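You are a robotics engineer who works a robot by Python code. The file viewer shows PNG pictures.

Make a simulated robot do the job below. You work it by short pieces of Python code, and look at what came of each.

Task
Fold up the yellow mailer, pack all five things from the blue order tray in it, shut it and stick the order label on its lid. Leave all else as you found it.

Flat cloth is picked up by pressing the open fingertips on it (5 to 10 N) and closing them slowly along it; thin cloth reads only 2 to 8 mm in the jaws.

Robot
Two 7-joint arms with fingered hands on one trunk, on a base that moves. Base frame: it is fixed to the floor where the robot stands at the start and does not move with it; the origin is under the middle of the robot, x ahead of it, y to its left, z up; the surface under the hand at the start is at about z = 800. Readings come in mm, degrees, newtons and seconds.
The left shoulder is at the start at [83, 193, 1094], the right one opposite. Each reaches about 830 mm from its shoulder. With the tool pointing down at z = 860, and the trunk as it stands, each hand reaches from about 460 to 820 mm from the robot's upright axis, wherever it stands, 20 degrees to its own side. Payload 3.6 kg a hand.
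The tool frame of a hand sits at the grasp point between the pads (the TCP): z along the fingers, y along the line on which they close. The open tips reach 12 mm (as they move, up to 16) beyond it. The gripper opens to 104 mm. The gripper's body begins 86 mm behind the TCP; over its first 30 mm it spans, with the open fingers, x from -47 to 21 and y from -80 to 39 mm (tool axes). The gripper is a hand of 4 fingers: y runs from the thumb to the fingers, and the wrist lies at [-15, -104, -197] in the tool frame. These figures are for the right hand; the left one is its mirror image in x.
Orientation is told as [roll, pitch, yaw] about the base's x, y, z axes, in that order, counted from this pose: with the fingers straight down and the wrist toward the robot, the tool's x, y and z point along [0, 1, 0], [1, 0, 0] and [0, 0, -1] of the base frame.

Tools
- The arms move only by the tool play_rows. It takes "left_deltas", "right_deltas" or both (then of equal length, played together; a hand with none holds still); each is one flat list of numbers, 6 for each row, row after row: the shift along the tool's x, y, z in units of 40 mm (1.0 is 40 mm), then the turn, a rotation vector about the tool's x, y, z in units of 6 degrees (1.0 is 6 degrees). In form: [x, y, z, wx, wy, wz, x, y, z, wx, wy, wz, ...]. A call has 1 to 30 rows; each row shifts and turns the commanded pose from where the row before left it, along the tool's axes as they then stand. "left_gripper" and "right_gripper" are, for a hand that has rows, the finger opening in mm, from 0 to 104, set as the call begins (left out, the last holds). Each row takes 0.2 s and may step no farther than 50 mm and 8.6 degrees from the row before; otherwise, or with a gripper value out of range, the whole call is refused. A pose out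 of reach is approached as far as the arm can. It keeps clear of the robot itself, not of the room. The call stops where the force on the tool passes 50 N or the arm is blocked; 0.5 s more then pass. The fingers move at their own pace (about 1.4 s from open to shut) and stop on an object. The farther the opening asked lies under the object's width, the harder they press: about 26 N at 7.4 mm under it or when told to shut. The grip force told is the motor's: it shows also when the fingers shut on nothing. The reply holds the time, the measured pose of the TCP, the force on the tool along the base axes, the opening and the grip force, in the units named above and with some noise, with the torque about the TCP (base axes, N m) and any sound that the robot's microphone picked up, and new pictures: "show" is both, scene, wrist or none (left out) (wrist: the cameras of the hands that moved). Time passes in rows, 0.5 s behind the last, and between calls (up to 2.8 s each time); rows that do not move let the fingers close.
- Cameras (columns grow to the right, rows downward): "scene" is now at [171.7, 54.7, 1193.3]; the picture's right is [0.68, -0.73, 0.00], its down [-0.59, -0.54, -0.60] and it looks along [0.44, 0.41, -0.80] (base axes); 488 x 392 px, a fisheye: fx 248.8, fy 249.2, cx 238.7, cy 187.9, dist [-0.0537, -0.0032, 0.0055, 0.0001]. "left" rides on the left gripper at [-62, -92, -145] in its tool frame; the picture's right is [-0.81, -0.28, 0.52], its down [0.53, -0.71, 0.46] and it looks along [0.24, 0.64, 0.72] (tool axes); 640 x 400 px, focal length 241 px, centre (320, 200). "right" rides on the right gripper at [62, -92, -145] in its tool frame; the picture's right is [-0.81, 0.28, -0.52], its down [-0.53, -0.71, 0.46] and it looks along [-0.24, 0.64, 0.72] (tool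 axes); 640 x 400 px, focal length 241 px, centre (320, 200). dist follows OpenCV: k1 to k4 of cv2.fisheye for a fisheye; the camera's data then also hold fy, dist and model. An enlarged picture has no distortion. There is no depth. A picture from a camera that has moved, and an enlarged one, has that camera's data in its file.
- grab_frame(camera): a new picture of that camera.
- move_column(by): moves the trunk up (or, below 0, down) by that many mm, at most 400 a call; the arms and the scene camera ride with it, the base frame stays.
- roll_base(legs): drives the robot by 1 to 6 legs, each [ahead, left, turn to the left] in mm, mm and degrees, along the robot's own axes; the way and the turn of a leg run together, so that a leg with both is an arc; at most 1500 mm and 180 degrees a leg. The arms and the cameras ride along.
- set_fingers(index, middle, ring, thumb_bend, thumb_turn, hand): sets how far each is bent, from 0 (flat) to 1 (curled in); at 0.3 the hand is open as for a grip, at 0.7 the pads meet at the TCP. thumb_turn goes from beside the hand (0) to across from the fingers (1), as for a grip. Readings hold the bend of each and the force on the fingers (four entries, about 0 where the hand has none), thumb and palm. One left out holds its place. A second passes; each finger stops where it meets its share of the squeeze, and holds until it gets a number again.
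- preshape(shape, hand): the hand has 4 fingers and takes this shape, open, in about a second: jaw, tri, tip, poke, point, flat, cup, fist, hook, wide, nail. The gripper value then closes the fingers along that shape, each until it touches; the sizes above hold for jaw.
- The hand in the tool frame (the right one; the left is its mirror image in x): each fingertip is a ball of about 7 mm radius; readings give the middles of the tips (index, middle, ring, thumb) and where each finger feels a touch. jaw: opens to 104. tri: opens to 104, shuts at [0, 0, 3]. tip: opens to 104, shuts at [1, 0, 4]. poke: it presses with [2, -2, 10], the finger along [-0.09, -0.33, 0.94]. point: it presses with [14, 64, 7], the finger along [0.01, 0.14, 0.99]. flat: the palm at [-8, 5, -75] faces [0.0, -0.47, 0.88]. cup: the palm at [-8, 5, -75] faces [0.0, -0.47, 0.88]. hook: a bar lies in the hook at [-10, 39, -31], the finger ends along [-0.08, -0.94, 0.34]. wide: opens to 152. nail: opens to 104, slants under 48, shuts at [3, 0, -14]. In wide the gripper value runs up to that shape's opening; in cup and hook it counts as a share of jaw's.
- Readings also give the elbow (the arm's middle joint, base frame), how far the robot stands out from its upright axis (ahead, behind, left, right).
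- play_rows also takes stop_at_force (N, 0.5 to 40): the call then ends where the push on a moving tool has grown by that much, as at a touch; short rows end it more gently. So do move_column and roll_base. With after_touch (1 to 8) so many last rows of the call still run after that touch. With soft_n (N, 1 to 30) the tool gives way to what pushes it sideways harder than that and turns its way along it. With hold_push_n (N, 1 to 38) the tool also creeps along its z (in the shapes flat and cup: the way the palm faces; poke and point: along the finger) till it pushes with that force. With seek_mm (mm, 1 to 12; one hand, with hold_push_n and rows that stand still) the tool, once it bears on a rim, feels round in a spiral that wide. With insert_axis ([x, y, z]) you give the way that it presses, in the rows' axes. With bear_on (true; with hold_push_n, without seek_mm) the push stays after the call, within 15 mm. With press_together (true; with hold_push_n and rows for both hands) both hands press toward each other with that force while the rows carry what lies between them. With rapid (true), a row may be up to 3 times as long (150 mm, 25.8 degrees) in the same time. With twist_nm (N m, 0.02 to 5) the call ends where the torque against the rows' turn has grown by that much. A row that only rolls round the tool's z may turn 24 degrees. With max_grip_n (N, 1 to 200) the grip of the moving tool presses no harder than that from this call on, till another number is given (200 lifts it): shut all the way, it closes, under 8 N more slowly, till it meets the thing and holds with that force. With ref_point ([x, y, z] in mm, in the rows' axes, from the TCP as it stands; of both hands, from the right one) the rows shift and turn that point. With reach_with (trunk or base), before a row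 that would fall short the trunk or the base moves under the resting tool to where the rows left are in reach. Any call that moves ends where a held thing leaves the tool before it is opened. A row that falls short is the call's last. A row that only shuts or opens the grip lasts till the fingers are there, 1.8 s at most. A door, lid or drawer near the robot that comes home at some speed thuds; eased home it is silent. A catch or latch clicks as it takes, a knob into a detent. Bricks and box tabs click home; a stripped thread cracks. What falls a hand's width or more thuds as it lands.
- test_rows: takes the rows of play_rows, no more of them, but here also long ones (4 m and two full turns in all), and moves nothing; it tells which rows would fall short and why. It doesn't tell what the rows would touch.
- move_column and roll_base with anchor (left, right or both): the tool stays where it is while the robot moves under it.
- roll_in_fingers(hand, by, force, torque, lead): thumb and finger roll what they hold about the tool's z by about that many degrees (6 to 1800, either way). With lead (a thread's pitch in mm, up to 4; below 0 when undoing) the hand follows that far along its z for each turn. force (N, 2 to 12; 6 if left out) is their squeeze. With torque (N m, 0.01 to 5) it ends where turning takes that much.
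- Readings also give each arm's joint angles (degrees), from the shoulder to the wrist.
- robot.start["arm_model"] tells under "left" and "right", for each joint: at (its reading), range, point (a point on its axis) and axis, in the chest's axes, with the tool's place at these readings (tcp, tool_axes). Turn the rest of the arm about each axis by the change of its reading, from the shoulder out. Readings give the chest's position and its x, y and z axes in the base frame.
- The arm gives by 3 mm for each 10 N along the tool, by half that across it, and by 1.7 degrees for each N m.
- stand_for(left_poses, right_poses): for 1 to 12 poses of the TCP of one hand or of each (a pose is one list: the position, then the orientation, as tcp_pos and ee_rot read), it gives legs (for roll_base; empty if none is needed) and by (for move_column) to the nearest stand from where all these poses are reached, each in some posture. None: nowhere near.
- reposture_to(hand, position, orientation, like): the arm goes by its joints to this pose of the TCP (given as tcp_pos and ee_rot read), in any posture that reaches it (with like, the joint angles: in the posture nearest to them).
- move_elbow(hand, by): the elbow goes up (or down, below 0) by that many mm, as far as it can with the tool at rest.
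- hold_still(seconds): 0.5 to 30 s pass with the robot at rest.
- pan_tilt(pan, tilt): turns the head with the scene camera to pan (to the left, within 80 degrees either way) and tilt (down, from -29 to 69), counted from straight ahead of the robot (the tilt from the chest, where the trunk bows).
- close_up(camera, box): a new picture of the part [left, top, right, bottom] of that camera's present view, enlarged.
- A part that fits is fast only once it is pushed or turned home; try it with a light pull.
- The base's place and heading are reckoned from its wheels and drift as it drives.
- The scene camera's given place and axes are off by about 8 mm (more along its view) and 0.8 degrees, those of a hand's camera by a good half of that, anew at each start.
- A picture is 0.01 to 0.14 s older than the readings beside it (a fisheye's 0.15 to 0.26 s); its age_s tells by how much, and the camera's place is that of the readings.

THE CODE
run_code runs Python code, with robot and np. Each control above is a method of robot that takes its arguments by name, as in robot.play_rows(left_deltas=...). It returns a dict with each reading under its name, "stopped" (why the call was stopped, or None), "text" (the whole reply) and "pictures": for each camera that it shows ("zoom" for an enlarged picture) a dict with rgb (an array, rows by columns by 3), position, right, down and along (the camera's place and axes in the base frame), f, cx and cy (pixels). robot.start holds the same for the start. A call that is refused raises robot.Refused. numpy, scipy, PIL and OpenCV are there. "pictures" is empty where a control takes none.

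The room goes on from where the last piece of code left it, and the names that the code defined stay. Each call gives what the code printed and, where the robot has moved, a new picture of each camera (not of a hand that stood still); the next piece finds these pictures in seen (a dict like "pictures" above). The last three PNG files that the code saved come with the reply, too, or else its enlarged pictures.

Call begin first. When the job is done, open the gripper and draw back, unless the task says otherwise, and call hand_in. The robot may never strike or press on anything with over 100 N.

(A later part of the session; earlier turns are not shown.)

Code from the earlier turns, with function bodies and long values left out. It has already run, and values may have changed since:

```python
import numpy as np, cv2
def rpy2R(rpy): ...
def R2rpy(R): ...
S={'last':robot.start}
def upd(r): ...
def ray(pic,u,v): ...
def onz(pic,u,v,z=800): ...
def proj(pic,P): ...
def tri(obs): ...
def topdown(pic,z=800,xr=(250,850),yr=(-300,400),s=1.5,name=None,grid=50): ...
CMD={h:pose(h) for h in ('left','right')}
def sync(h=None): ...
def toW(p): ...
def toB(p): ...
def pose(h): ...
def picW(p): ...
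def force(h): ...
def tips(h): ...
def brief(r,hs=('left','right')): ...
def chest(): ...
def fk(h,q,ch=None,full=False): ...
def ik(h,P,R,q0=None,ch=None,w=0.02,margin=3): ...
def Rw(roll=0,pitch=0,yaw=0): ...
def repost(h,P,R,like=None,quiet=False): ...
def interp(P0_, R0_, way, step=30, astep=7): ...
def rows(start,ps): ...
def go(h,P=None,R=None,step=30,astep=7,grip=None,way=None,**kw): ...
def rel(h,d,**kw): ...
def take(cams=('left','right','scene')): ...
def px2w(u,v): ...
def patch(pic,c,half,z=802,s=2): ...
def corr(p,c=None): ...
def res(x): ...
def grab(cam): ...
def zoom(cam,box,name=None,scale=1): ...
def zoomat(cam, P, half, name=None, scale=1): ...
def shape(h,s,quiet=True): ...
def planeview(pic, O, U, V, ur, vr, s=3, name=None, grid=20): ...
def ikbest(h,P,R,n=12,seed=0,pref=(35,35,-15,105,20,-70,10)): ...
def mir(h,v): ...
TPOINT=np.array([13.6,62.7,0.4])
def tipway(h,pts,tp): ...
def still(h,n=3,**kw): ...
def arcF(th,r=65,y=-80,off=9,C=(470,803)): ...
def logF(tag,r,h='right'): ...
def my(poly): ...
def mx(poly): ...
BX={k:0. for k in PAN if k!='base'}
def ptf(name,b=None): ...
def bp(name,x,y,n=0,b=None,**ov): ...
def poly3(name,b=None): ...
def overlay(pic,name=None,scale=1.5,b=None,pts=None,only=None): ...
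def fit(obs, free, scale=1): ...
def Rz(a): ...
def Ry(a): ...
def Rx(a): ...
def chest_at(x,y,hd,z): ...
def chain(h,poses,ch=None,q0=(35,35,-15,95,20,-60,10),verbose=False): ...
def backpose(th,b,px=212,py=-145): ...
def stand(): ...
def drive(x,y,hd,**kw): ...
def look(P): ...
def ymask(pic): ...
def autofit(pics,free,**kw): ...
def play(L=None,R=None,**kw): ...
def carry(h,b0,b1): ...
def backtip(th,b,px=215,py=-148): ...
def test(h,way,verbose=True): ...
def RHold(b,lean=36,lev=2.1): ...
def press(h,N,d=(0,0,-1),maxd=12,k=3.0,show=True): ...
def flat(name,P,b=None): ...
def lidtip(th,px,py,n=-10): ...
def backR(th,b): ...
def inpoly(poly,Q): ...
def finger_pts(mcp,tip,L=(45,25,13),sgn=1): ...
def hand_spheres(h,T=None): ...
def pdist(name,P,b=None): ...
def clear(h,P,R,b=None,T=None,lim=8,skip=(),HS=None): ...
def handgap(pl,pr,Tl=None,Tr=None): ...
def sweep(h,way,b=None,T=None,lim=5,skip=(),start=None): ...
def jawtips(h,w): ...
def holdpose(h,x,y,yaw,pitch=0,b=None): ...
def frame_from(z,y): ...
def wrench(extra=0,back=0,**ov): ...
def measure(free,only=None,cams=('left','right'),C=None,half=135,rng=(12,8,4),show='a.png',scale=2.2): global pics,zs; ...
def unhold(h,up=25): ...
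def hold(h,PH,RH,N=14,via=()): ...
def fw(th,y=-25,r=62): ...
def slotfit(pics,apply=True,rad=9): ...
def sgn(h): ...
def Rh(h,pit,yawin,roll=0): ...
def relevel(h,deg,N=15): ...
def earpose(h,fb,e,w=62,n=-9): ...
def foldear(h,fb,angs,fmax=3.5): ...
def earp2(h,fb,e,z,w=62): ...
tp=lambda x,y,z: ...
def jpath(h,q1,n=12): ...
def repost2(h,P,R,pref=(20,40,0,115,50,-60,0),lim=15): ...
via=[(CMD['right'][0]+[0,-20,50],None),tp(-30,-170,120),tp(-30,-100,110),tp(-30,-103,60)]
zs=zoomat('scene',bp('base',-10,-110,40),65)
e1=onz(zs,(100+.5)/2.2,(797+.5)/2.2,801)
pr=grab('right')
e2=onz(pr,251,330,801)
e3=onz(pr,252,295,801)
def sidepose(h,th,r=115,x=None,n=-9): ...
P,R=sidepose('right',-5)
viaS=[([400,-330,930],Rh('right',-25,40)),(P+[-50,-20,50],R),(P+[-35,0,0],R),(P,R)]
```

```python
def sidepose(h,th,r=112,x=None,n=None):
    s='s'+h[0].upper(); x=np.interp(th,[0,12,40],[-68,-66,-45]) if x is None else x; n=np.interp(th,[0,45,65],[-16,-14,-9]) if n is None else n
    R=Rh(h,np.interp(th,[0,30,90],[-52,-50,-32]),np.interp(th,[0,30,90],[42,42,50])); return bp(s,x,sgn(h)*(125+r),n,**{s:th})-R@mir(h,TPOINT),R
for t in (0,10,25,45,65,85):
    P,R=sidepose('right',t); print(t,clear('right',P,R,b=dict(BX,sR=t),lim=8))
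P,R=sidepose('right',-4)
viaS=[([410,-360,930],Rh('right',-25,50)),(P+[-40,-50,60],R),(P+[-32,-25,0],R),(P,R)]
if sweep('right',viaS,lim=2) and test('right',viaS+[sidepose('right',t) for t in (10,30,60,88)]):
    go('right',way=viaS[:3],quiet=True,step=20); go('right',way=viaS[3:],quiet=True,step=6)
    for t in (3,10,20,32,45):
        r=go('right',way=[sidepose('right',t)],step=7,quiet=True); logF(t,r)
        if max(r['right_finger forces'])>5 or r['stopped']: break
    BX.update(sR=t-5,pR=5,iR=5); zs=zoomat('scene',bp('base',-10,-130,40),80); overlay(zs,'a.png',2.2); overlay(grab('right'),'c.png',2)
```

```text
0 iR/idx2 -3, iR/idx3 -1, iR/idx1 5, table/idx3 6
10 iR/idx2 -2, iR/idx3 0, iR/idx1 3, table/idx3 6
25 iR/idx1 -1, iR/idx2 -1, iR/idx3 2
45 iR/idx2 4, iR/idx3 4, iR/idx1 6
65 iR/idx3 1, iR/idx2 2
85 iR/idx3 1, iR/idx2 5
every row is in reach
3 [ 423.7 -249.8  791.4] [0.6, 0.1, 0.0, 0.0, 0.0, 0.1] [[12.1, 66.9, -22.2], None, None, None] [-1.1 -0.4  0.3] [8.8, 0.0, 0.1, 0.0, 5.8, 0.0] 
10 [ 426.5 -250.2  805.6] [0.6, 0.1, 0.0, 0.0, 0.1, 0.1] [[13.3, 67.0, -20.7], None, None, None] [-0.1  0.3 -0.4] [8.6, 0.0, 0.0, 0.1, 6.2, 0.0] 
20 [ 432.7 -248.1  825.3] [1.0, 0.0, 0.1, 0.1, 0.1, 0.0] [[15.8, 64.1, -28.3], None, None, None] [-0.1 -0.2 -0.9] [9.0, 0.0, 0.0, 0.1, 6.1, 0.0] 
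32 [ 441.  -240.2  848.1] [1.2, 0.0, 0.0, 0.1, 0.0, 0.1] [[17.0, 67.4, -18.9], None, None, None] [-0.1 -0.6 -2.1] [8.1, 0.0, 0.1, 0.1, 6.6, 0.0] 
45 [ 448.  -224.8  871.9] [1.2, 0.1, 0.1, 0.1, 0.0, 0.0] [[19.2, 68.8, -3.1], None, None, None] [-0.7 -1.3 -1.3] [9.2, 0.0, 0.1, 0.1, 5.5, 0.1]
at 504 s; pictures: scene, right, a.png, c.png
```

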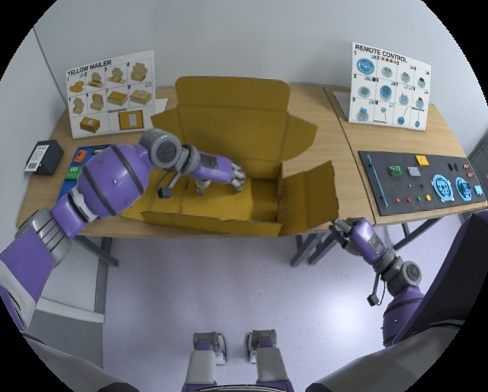

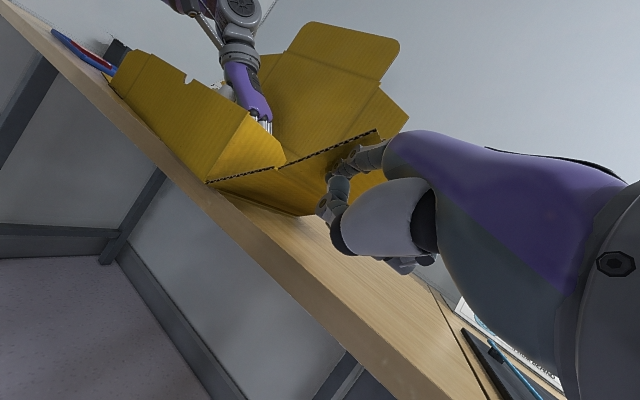

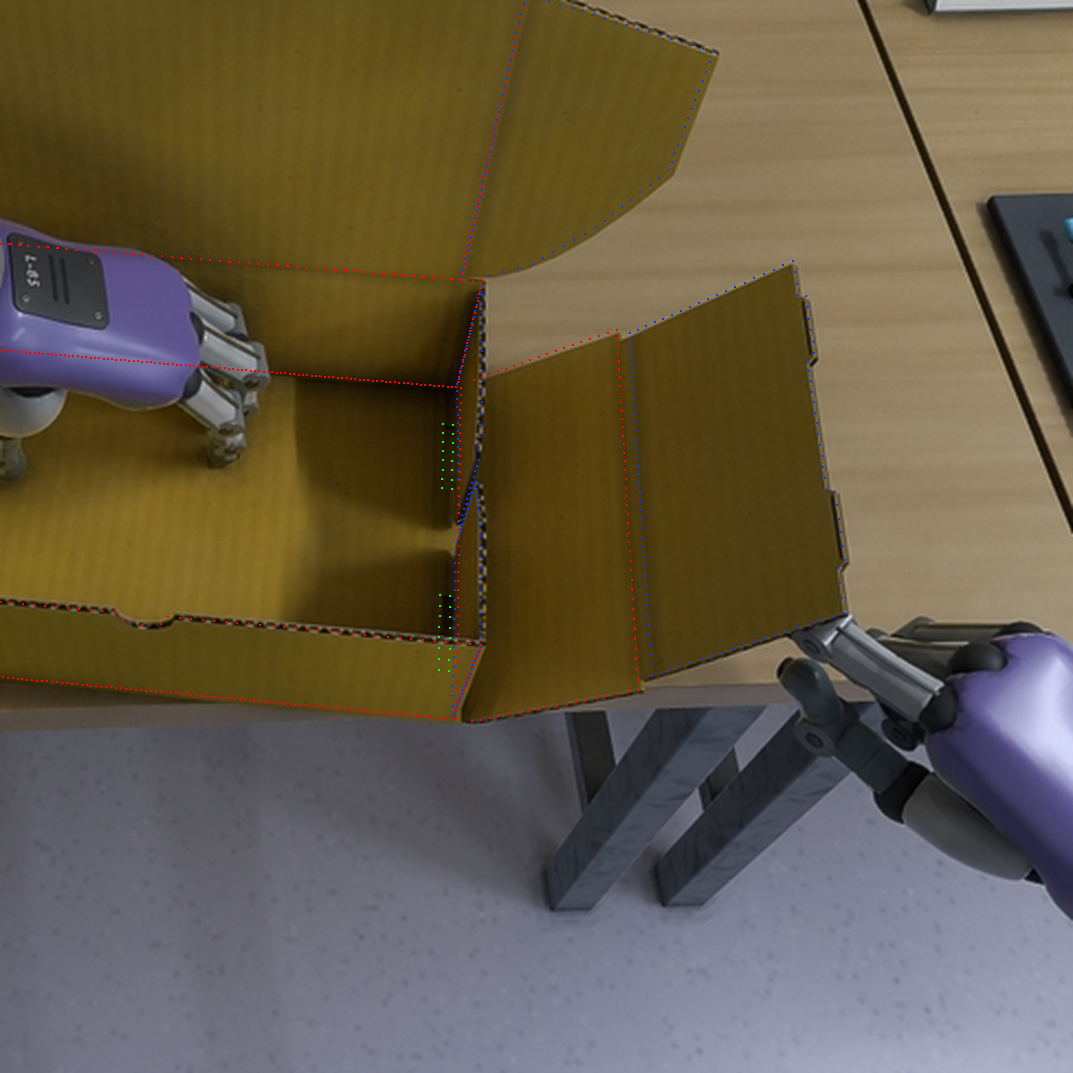

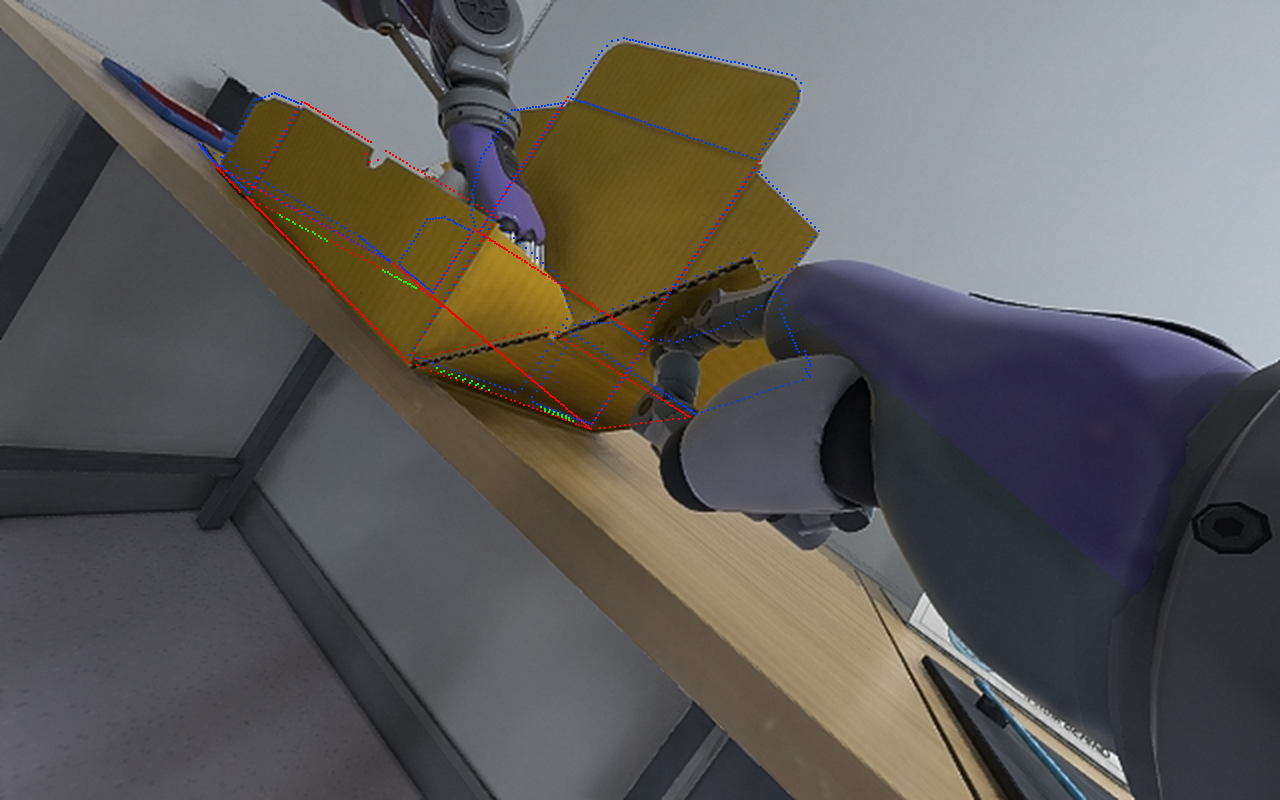

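```python
def sd(h,s,rel):
    k=h[0].upper(); return {'s'+k:s,'p'+k:rel/2,'i'+k:rel/2}
def inpose(h,s,rel,d,x,pit,yw,n=-9):
    R=Rh(h,pit,yw); return bp('i'+h[0].upper(),x,sgn(h)*(210+d),n,**sd(h,s,rel))-R@mir(h,TPOINT),R
SEQ=[(54,12,32,-40,-42,46),(66,12,38,-32,-37,50),(78,12,45,-25,-32,55),(88,14,52,-18,-27,58),(90,32,56,-12,-22,60),(90,52,57,-8,-18,62),(90,72,57,-5,-14,64),(90,92,57,-5,-10,64)]
for a in SEQ:
    P,R=inpose('right',*a); b=dict(BX,**sd('right',a[0],a[1])); print(a[:2],clear('right',P,R,b=b,lim=6),handgap(CMD['left'],(P,R)),'| L:',clear('left',*CMD['left'],b=b,lim=15,skip=('base',)))
if test('right',[inpose('right',*a) for a in SEQ]):
    for a in SEQ[:6]:
        r=go('right',way=[inpose('right',*a)],step=7,quiet=True); logF(a[:2],r)
        if max(r['right_finger forces'])>6 or r['stopped']: break
    BX.update(sd('right',a[0],a[1])); zs=zoomat('scene',bp('base',-10,-110,60),80); overlay(zs,'a.png',2.2); overlay(grab('right'),'c.png',2)
```

```text
(54, 12) iR/idx3 -0, iR/idx2 2 (181, 'idx1', 'idx3') | L: table/idx3 2, table/th3 4, table/mid3 4, B/ring2 7, B/ring3 7, B/ring1 10, table/ring3 11
(66, 12) iR/idx3 0, iR/idx2 4 (166, 'idx1', 'idx3') | L: table/idx3 2, table/th3 4, table/mid3 4, B/ring2 7, B/ring3 7, B/ring1 10, table/ring3 11
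(78, 12) iR/idx3 0, iR/idx2 6 (145, 'palm', 'idx3') | L: table/idx3 2, table/th3 4, table/mid3 4, B/ring2 7, B/ring3 7, B/ring1 10, table/ring3 11
(88, 14) iR/idx3 0 (121, 'palm', 'idx3') | L: table/idx3 2, table/th3 4, table/mid3 4, B/ring2 7, B/ring3 7, B/ring1 10, table/ring3 11
(90, 32) iR/idx3 1 (98, 'palm', 'idx3') | L: table/idx3 2, table/th3 4, table/mid3 4, B/ring2 7, B/ring3 7, B/ring1 10, table/ring3 11
(90, 52) iR/idx3 1 (77, 'palm', 'idx3') | L: table/idx3 2, table/th3 4, table/mid3 4, B/ring2 7, B/ring3 7, B/ring1 10, table/ring3 11
(90, 72) iR/idx3 1 (59, 'palm', 'idx3') | L: table/idx3 2, table/th3 4, table/mid3 4, B/ring2 7, B/ring3 7, B/ring1 10, table/ring3 11
(90, 92) iR/idx3 2 (50, 'idx1', 'idx3') | L: table/idx3 2, table/th3 4, table/mid3 4, B/ring2 7, B/ring3 7, B/ring1 10, table/ring3 11
every row is in reach
(54, 12) [ 454.4 -210.3  896.6] [1.0, 0.1, 0.1, 0.0, 0.0, 0.1] [[18.6, 67.6, 5.1], None, None, None] [-0.6 -0.6 -1. ] [8.4, 0.0, 0.1, 0.1, 6.2, 0.1] 
(66, 12) [ 460.9 -187.4  914.9] [1.1, 0.0, 0.1, 0.0, 0.0, 0.0] [[19.2, 67.5, 5.1], None, None, None] [ 0.2 -1.4 -1. ] [9.0, 0.0, 0.0, 0.0, 5.7, 0.1] 
(78, 12) [ 468.  -165.2  930.6] [1.0, 0.1, 0.0, 0.1, 0.0, 0.1] [[19.0, 68.1, 5.0], None, None, None] [ 0.5 -0.6 -0.3] [7.8, 0.0, 0.0, 0.1, 7.3, 0.0] 
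(88, 14) [ 475.8 -137.2  939.7] [0.8, 0.0, 0.0, 0.1, 0.0, 0.1] [[18.7, 68.4, 4.6], None, None, None] [-0.7 -1.   0. ] [10.3, 0.0, 0.0, 0.0, 4.2, 0.1] 
(90, 32) [ 484.1 -115.9  940.3] [1.5, 0.1, 0.0, 0.0, 0.0, 0.1] [[18.4, 69.8, 3.9], None, None, None] [ 0.5 -2.   0.6] [7.0, 0.0, 0.1, 0.0, 7.9, 0.1] 
(90, 52) [486.6 -96.2 928.6] [1.9, 0.0, 0.1, 0.0, 0.0, 0.0] [[20.3, 66.2, 6.0], None, None, None] [ 0.7 -1.6  0.8] [7.8, 0.0, 0.0, 0.0, 6.2, 0.0]
at 512 s; pictures: scene, right, a.png, c.png
```

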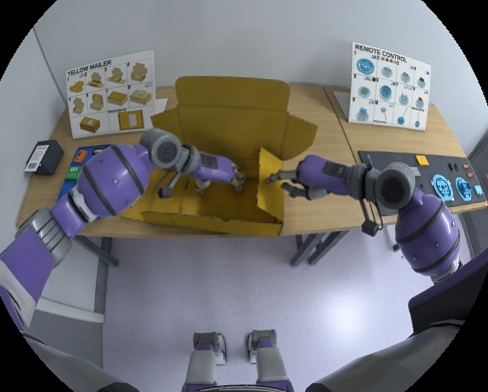

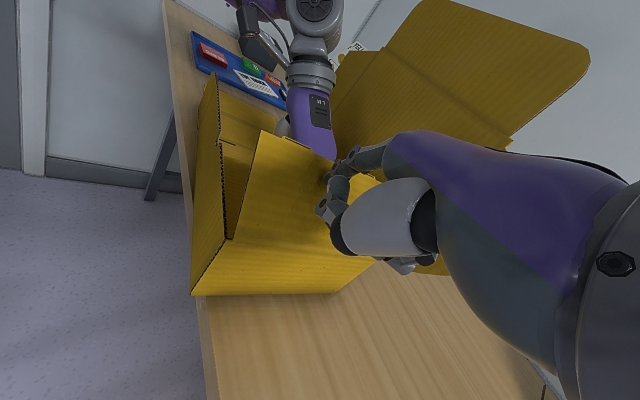

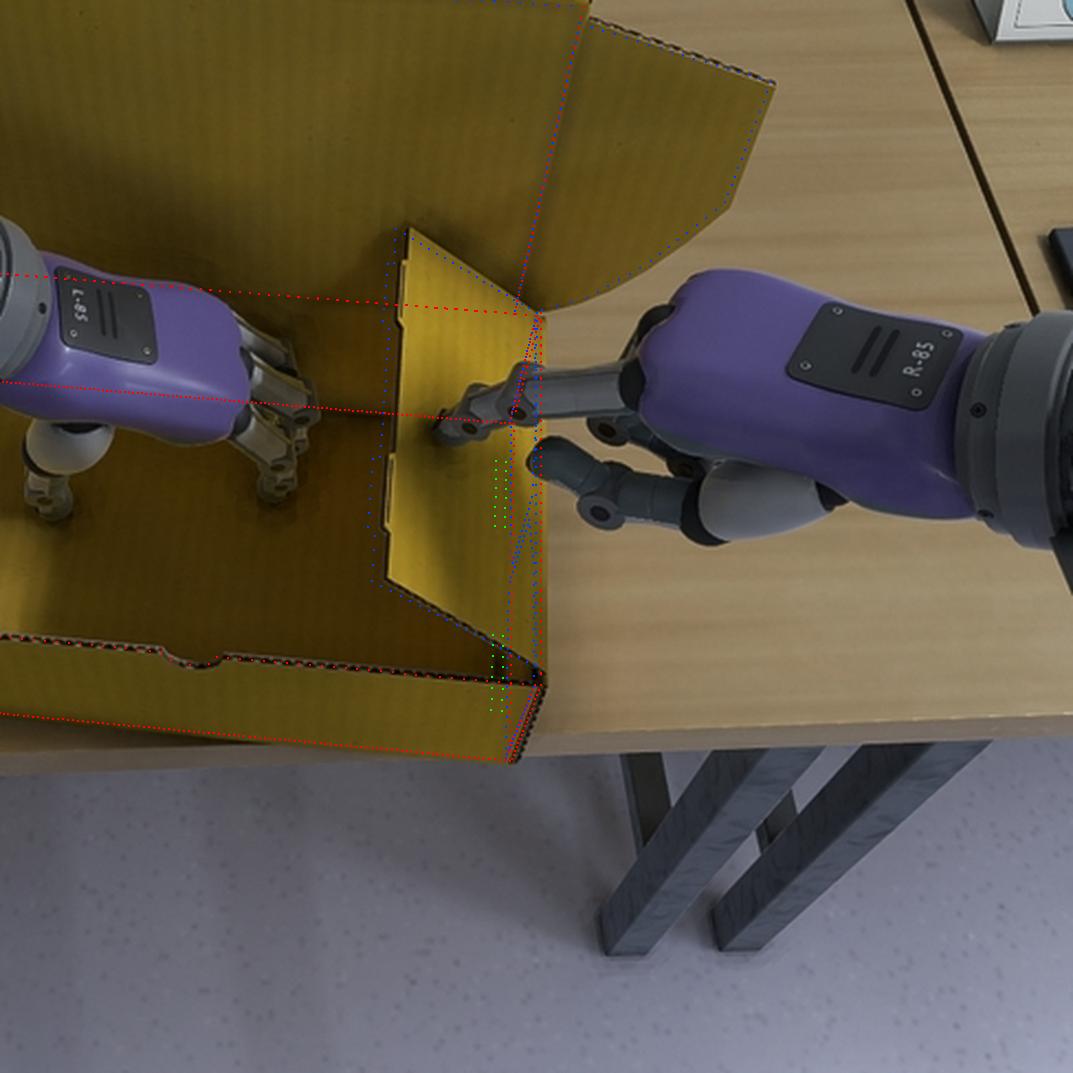

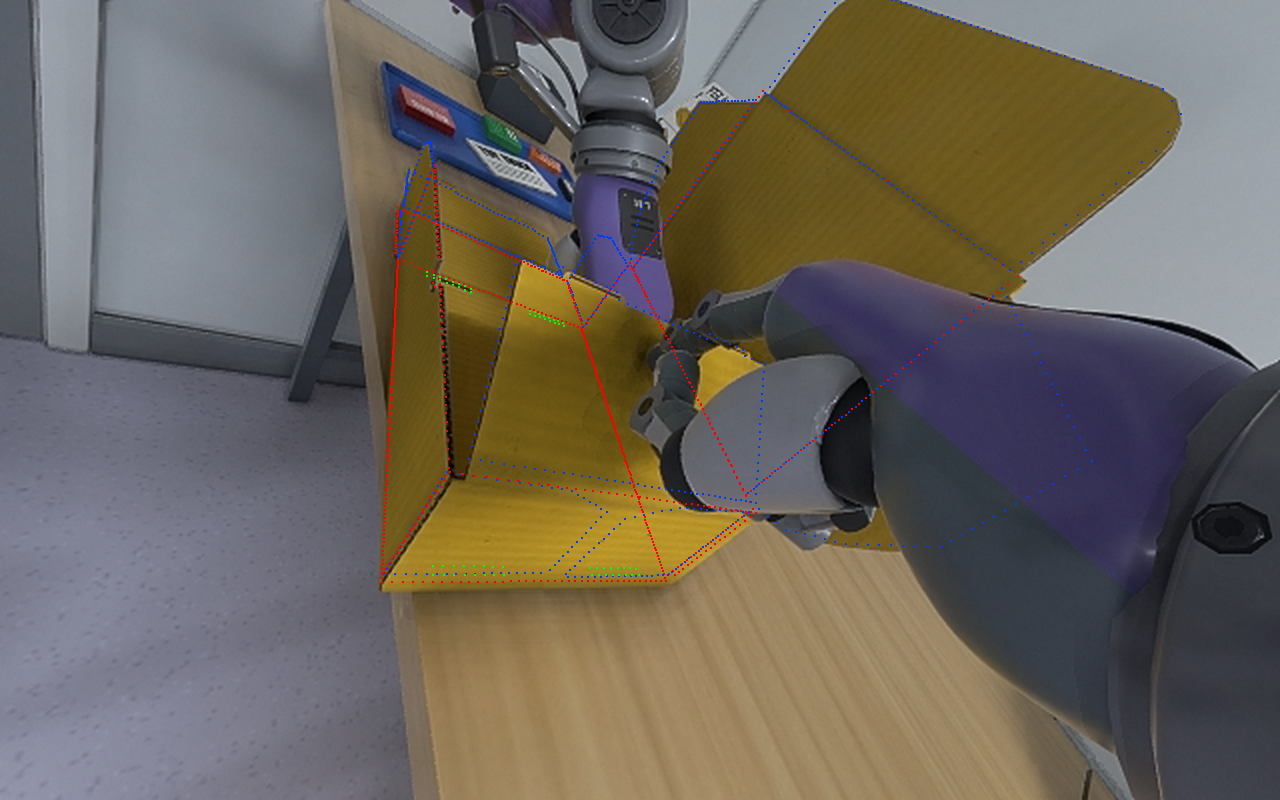

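```python
def jawpose(h,rel,d=55,x=-12,uth=-8.5,pit=0,yw=88):
    k=h[0].upper(); s_=sgn(h); T=flat('base',bp('i'+k,x,s_*(210+d),-8,**sd(h,90,rel))); u=125-abs(T[1]); w=u-uth-15
    R=Rh(h,pit,yw); Tj=jawtips(h,w); return (bp('base',*T)-R@(Tj[0]*0.5+Tj[1]*0.5),R),w
JS=[(75,-30),(92,-17),(106,-10),(120,-8.5),(135,-8.5),(150,-8.5),(165,-8.5),(178,-8.5)]
for rel_,ut in JS:
    (P,R),w=jawpose('right',rel_,uth=ut,x=0); b=dict(BX,**sd('right',90,rel_)); Tj=jawtips('right',w)
    print(rel_,round(w),flat('base',P),clear('right',P,R,b=b,T=Tj,lim=6),handgap(CMD['left'],(P,R),Tr=Tj))
w1=inpose('right',90,62,55,-12,-5,86)
if test('right',[w1]+[jawpose('right',r_,uth=u_,x=0)[0] for r_,u_ in JS]):
    r=go('right',way=[w1],step=7,astep=4,quiet=True); logF('',r)
    r=shape('right','jaw'); r=upd(robot.hold_still(seconds=1)); brief(r,('right',)); print(r['right_fingertips'])
    BX.update(sd('right',90,62)); zs=zoomat('scene',bp('base',-10,-110,60),80); overlay(zs,'a.png',2.2); overlay(grab('right'),'c.png',2)
```

```text
75 70 [  -4.  -112.   109.5] iR/mid3 -0, iR/idx3 0, iR/ring3 4 (55, 'palm', 'ring2')
92 62 [  -3.8 -103.1   93. ] iR/mid3 -0, iR/idx3 0, iR/ring3 4 (45, 'palm', 'ring2')
106 55 [ -3.7 -99.5  78.9] iR/mid3 -0, iR/idx3 0, sR/th3 2, pR/th3 2, iR/ring3 4 (38, 'idx1', 'ring2')
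120 50 [  -3.6 -100.2   65.2] iR/mid3 -0, sR/th3 0, iR/idx3 0, eFR/th3 2, iR/ring3 3, pR/th3 5, eBR/th3 5 (35, 'idx1', 'ring2')
135 44 [  -3.5 -103.6   51.8] iR/mid3 -0, sR/th3 0, iR/idx3 0, eFR/th3 2, iR/ring3 3, eBR/th3 5 (34, 'idx1', 'ring2')
150 34 [  -3.3 -108.5   40.7] iR/mid3 -0, sR/th3 0, iR/idx3 0, iR/ring3 2, eFR/th3 2, eBR/th3 5 (40, 'idx1', 'ring2')
165 21 [  -3.1 -114.7   32.5] iR/mid3 -0, sR/th3 0, iR/idx3 0, iR/ring3 1, eFR/th3 2, eBR/th3 5 (46, 'idx1', 'ring1')
178 9 [  -2.9 -120.7   28.2] iR/mid3 -0, iR/ring3 0, iR/idx3 0, sR/th3 0, iR/mid2 2, eFR/th3 3, eBR/th3 4 (56, 'idx1', 'ring1')
every row is in reach
 [484.1 -88.9 921.2] [1.8, 0.0, 0.0, 0.0, 0.1, 0.0] [[11.9, 70.1, 4.6], None, None, None] [ 0.3 -0.1  2.1] [8.4, 0.0, 0.0, 0.1, 6.5, 0.0] 
R p=[ 492.3 -152.9  914.4] rpy=[-0.1 -5.3 84.9] F=[-0.8 -0.5  1.3] T=[0.06, -0.02, 0.01] w=98.3 gf=0.0 ff=[0.0, 2.1, 0.1, 0.0, 0.0, 0.0] q=[ 40  46 -26 110  80 -73 -44]
  >> left_mean force: [-0.91, 0.3, 14.51]
  >> left_still pressing with: 15
  >> left_touch: [[-9.8, 51.4, 11.3], -, -, [-4.0, -54.4, 9.6]]
  >> right_mean force: [0.46, -1.77, 1.39]
  >> right_touch: [-, [-7.3, 62.7, 10.9], -, -]
[[5.7, 58.2, 3.3], [-11.9, 59.4, 2.3], [-27.7, 60.4, -0.2], [0.5, -59.5, 1.9]]
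at 516 s; pictures: scene, right, a.png, c.png
```

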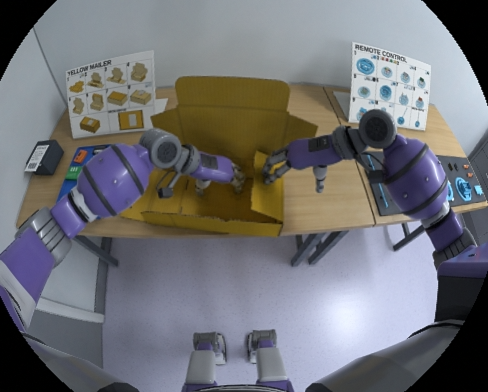

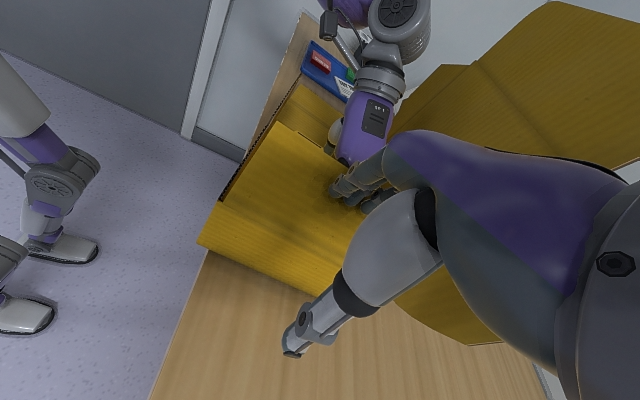

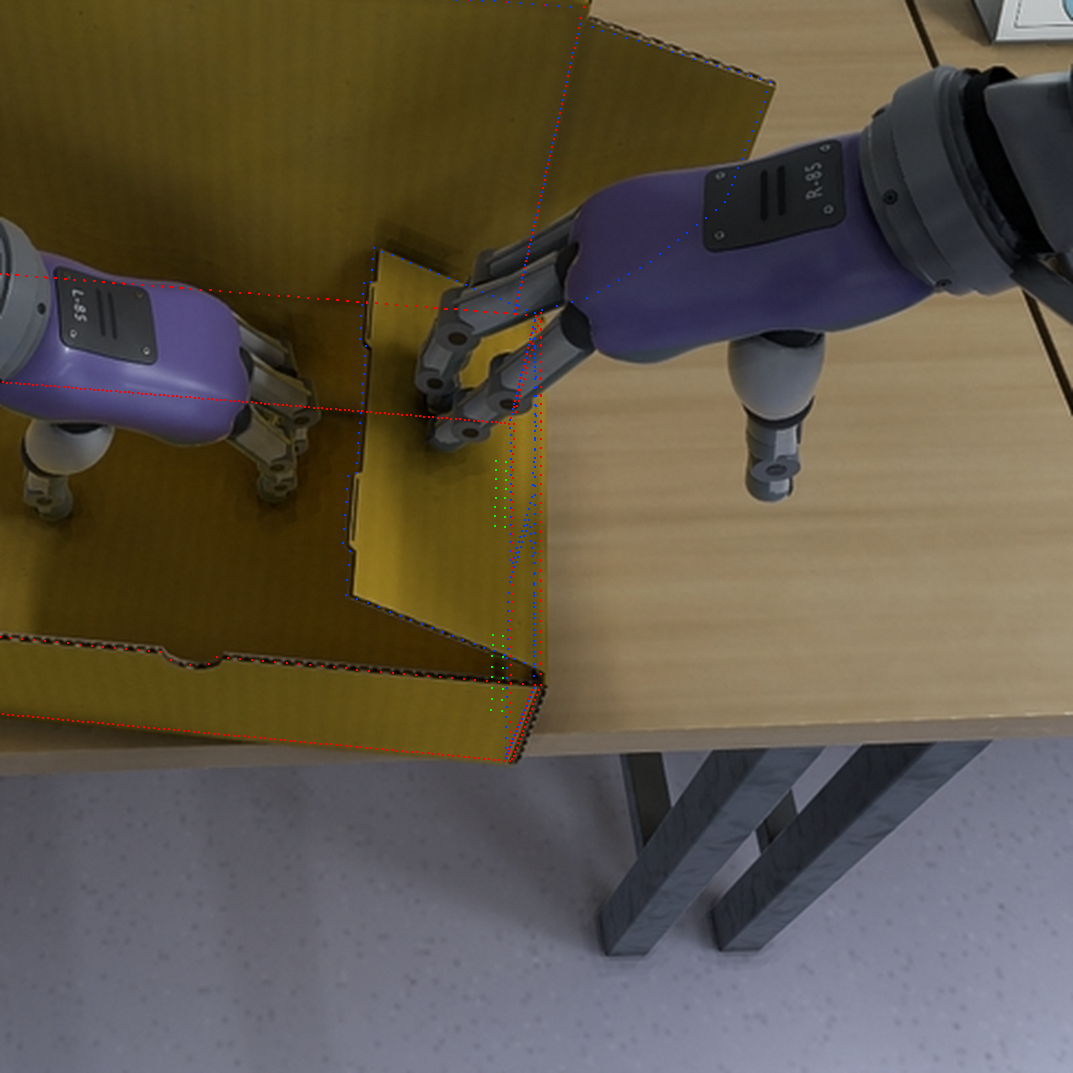

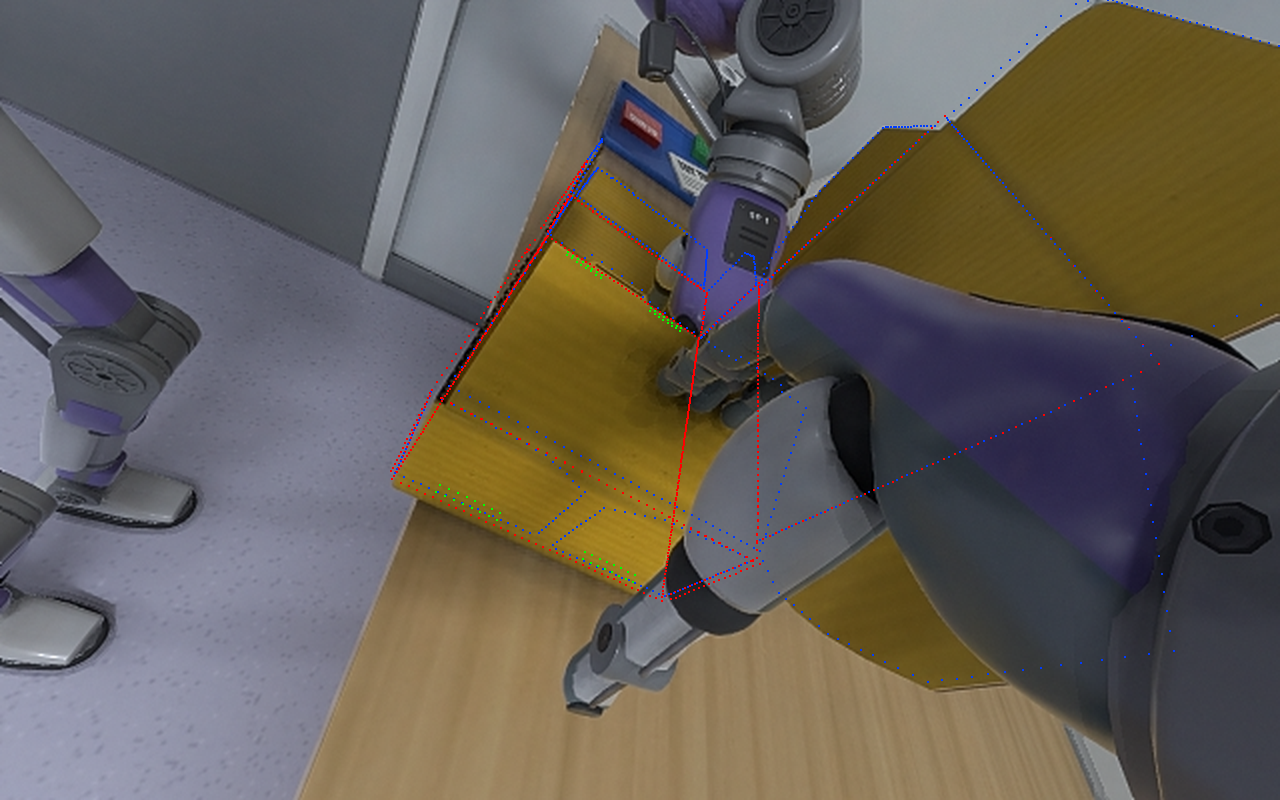

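```python
import inspect
for rel_,ut in JS[:3]:
    (P,R),w=jawpose('right',rel_,uth=ut,x=0)
    r=go('right',P,R,grip=w,step=5,quiet=True); logF(rel_,r)
    print([np.round(flat('base',t)) for t in tips('right')])
    if r['stopped']: break
BX.update(sd('right',90,106))
zs=zoomat('scene',bp('base',20,0,80),135); overlay(zs,'a.png',2.2)
pr=grab('right'); overlay(pr,'b.png',1.5)
pl=grab('left'); overlay(pl,'c.png',1.5)
```

```text
75 [486.2 -83.9 907.9] [2.1, 0.0, 0.1, 0.1, 0.1, 0.1] [[9.9, 45.3, 12.4], None, None, None] [-0.2 -1.9  2.4] [7.7, 0.1, 0.1, 0.0, 7.1, 0.0] 
[array([-10., -71., 106.]), array([  8., -70., 105.]), array([ 24., -70., 109.]), array([  -5., -154.,  106.])]
92 [489.1 -73.7 892.1] [0.0, 1.9, 0.0, 0.1, 0.0, 0.0] [None, [-8.7, 35.8, 11.4], None, None] [ 0.3 -0.1  1.9] [7.5, 0.1, 0.0, 0.1, 6.6, 0.1] 
[array([ -7., -61.,  90.]), array([  9., -66.,  91.]), array([ 25., -65.,  93.]), array([  -4., -142.,   90.])]
106 [487.6 -76.8 878.4] [0.0, 1.9, 0.0, 0.1, 0.0, 0.1] [None, [-10.6, 35.2, 11.6], None, None] [1.5 0.9 1.4] [11.4, 0.0, 0.0, 0.0, 7.3, 0.1] 
[array([ -8., -64.,  76.]), array([  9., -65.,  78.]), array([ 24., -66.,  80.]), array([  -4., -142.,   78.])]
at 521 s; pictures: scene, right, a.png, b.png, c.png
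```

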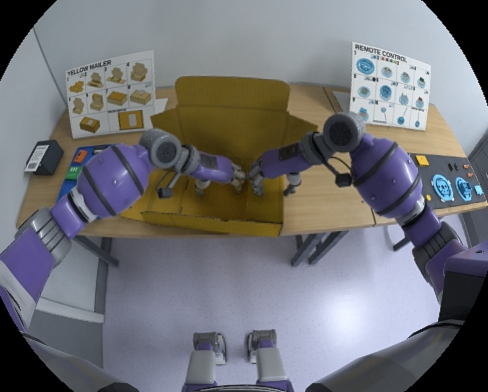

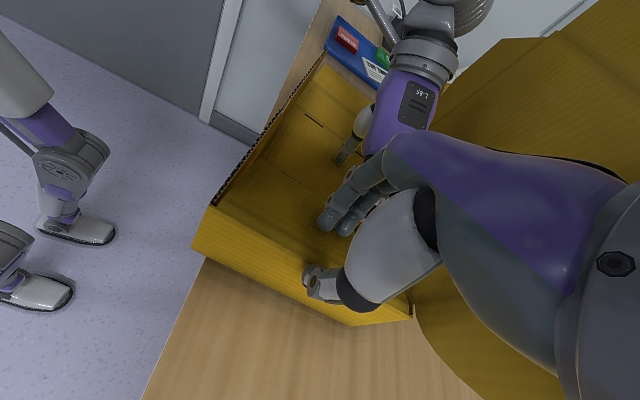

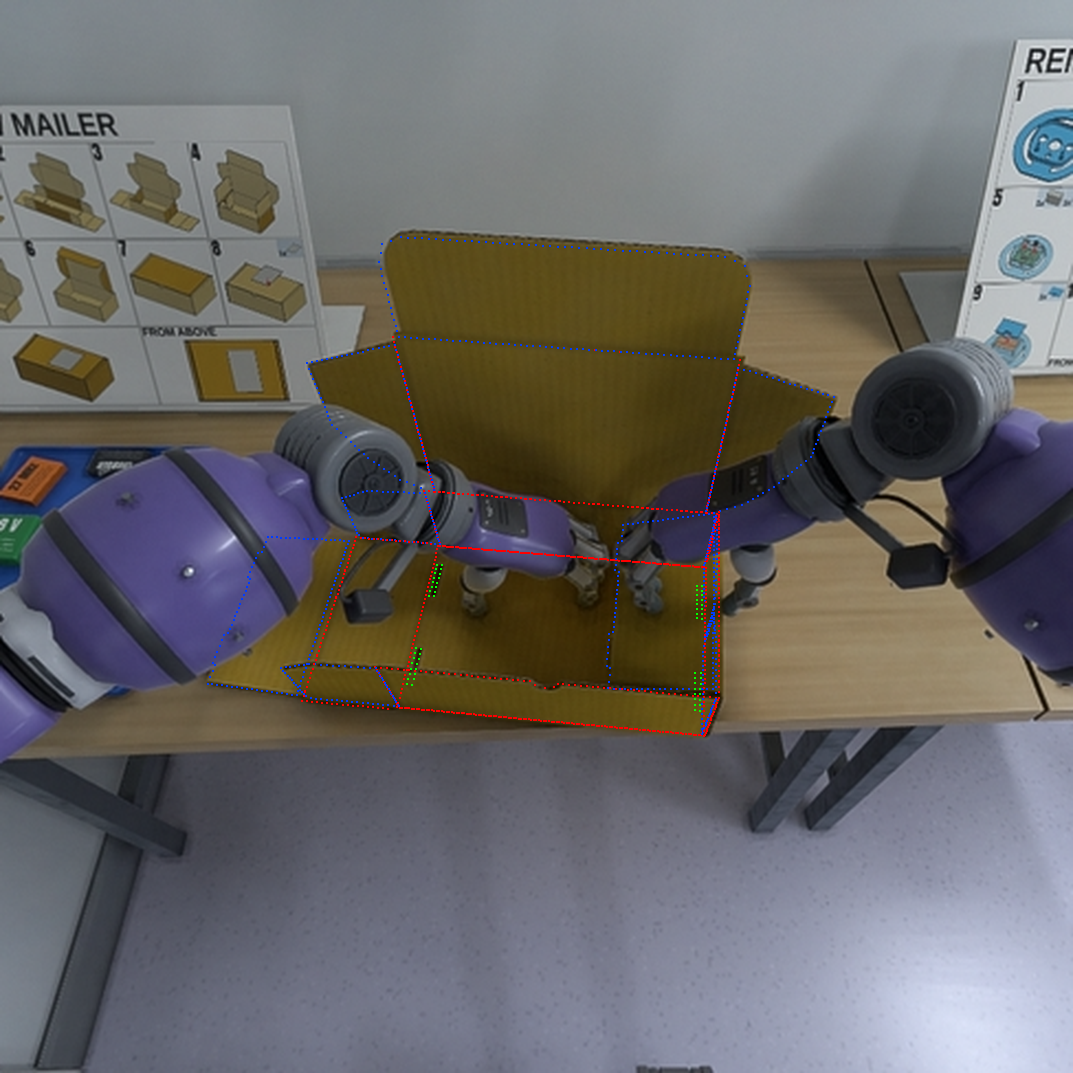

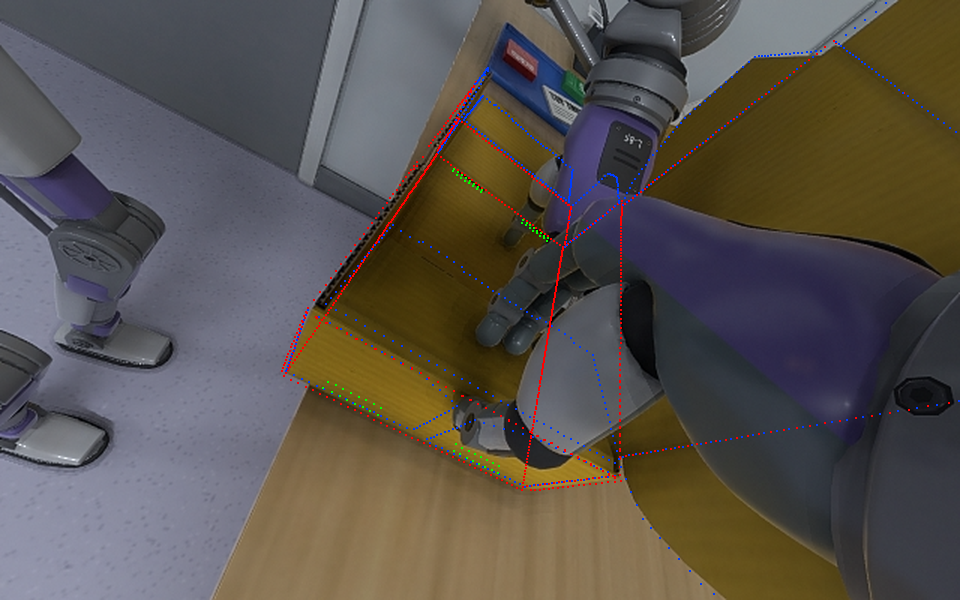

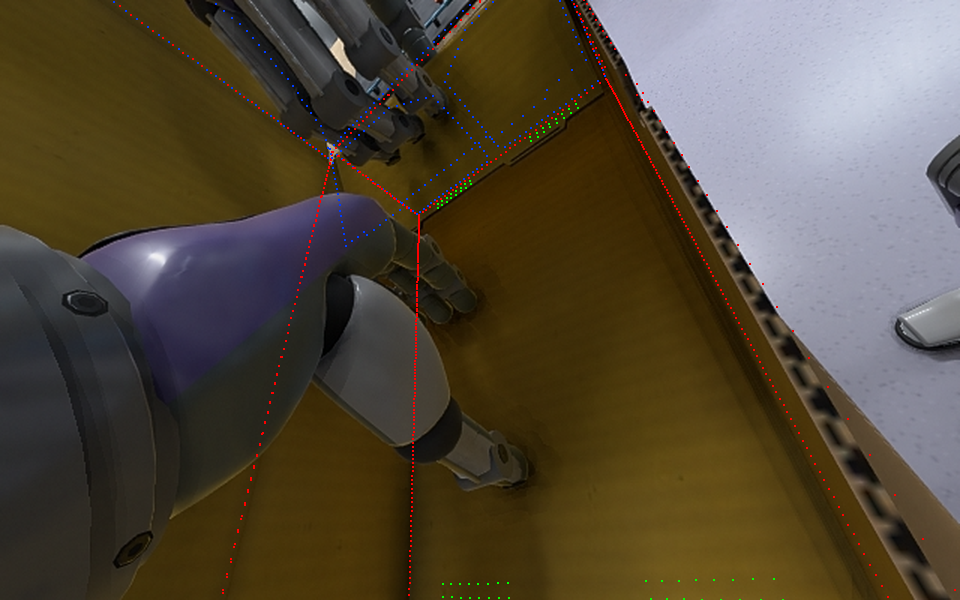

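```python
for rel_,ut in JS[3:7]:
    (P,R),w=jawpose('right',rel_,uth=ut,x=0)
    r=go('right',P,R,grip=w,step=4,quiet=True,max_grip_n=12); logF(rel_,r)
    print([np.round(flat('base',t)) for t in tips('right')], r.get('sound'), [l for l in r['text'].split('\n') if 'ound' in l or 'lick' in l])
    if r['stopped']: break
BX.update(sd('right',90,rel_))
zs=zoomat('scene',bp('base',20,0,80),135); overlay(zs,'a.png',2.2)
pr=grab('right'); overlay(pr,'b.png',1.5)
pl=grab('left'); overlay(pl,'c.png',1.5)
```

```text
120 [488.  -81.6 864.4] [0.2, 1.5, 0.0, 0.1, 0.1, 0.0] [None, [-14.4, 34.2, 11.4], None, None] [ 0.9 -0.5  2.6] [3.6, 0.1, 0.0, 0.0, 10.4, 0.1] 
[array([ -8., -69.,  62.]), array([  8., -67.,  62.]), array([ 24., -69.,  66.]), array([  -5., -134.,   62.])] None []
135 [487.4 -91.8 851.2] [1.7, 0.0, 1.0, 0.1, 1.4, 0.0] [[5.4, 21.0, 7.2], None, [-29.4, 20.6, 6.3], [-0.4, -17.6, 3.1]] [ 0.2 -0.3  3.4] [6.3, 0.0, 0.0, 0.0, 7.8, 0.0] 
[array([ -8., -79.,  49.]), array([  9., -77.,  49.]), array([ 25., -82.,  53.]), array([  -4., -129.,   51.])] None []
150 [ 489.  -100.5  839. ] [2.0, 0.4, 0.0, 0.0, 1.0, 0.1] [[6.1, 16.4, 6.3], [-11.4, 16.1, 6.1], None, [0.5, -12.4, 3.8]] [-0.5  0.1  2.2] [7.5, 0.0, 0.0, 0.1, 7.1, 0.0] 
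[array([ -7., -88.,  37.]), array([ 10., -87.,  38.]), array([ 26., -87.,  41.]), array([  -3., -128.,   38.])] None []
165 [ 487.5 -106.5  834.5] [8.0, 2.7, 0.7, 0.0, 7.5, 0.0] [[5.5, 13.6, 5.9], [-10.8, 14.8, 4.4], [-28.3, 14.6, 1.0], [0.7, -9.4, 0.7]] [-0.8  2.6 10.1] [6.9, 0.0, 0.0, 0.0, 8.2, 0.0] 
[array([ -8., -94.,  32.]), array([  9., -93.,  33.]), array([ 24., -93.,  36.]), array([  -3., -128.,   34.])] None []
at 526 s; pictures: scene, right, a.png, b.png, c.png
```

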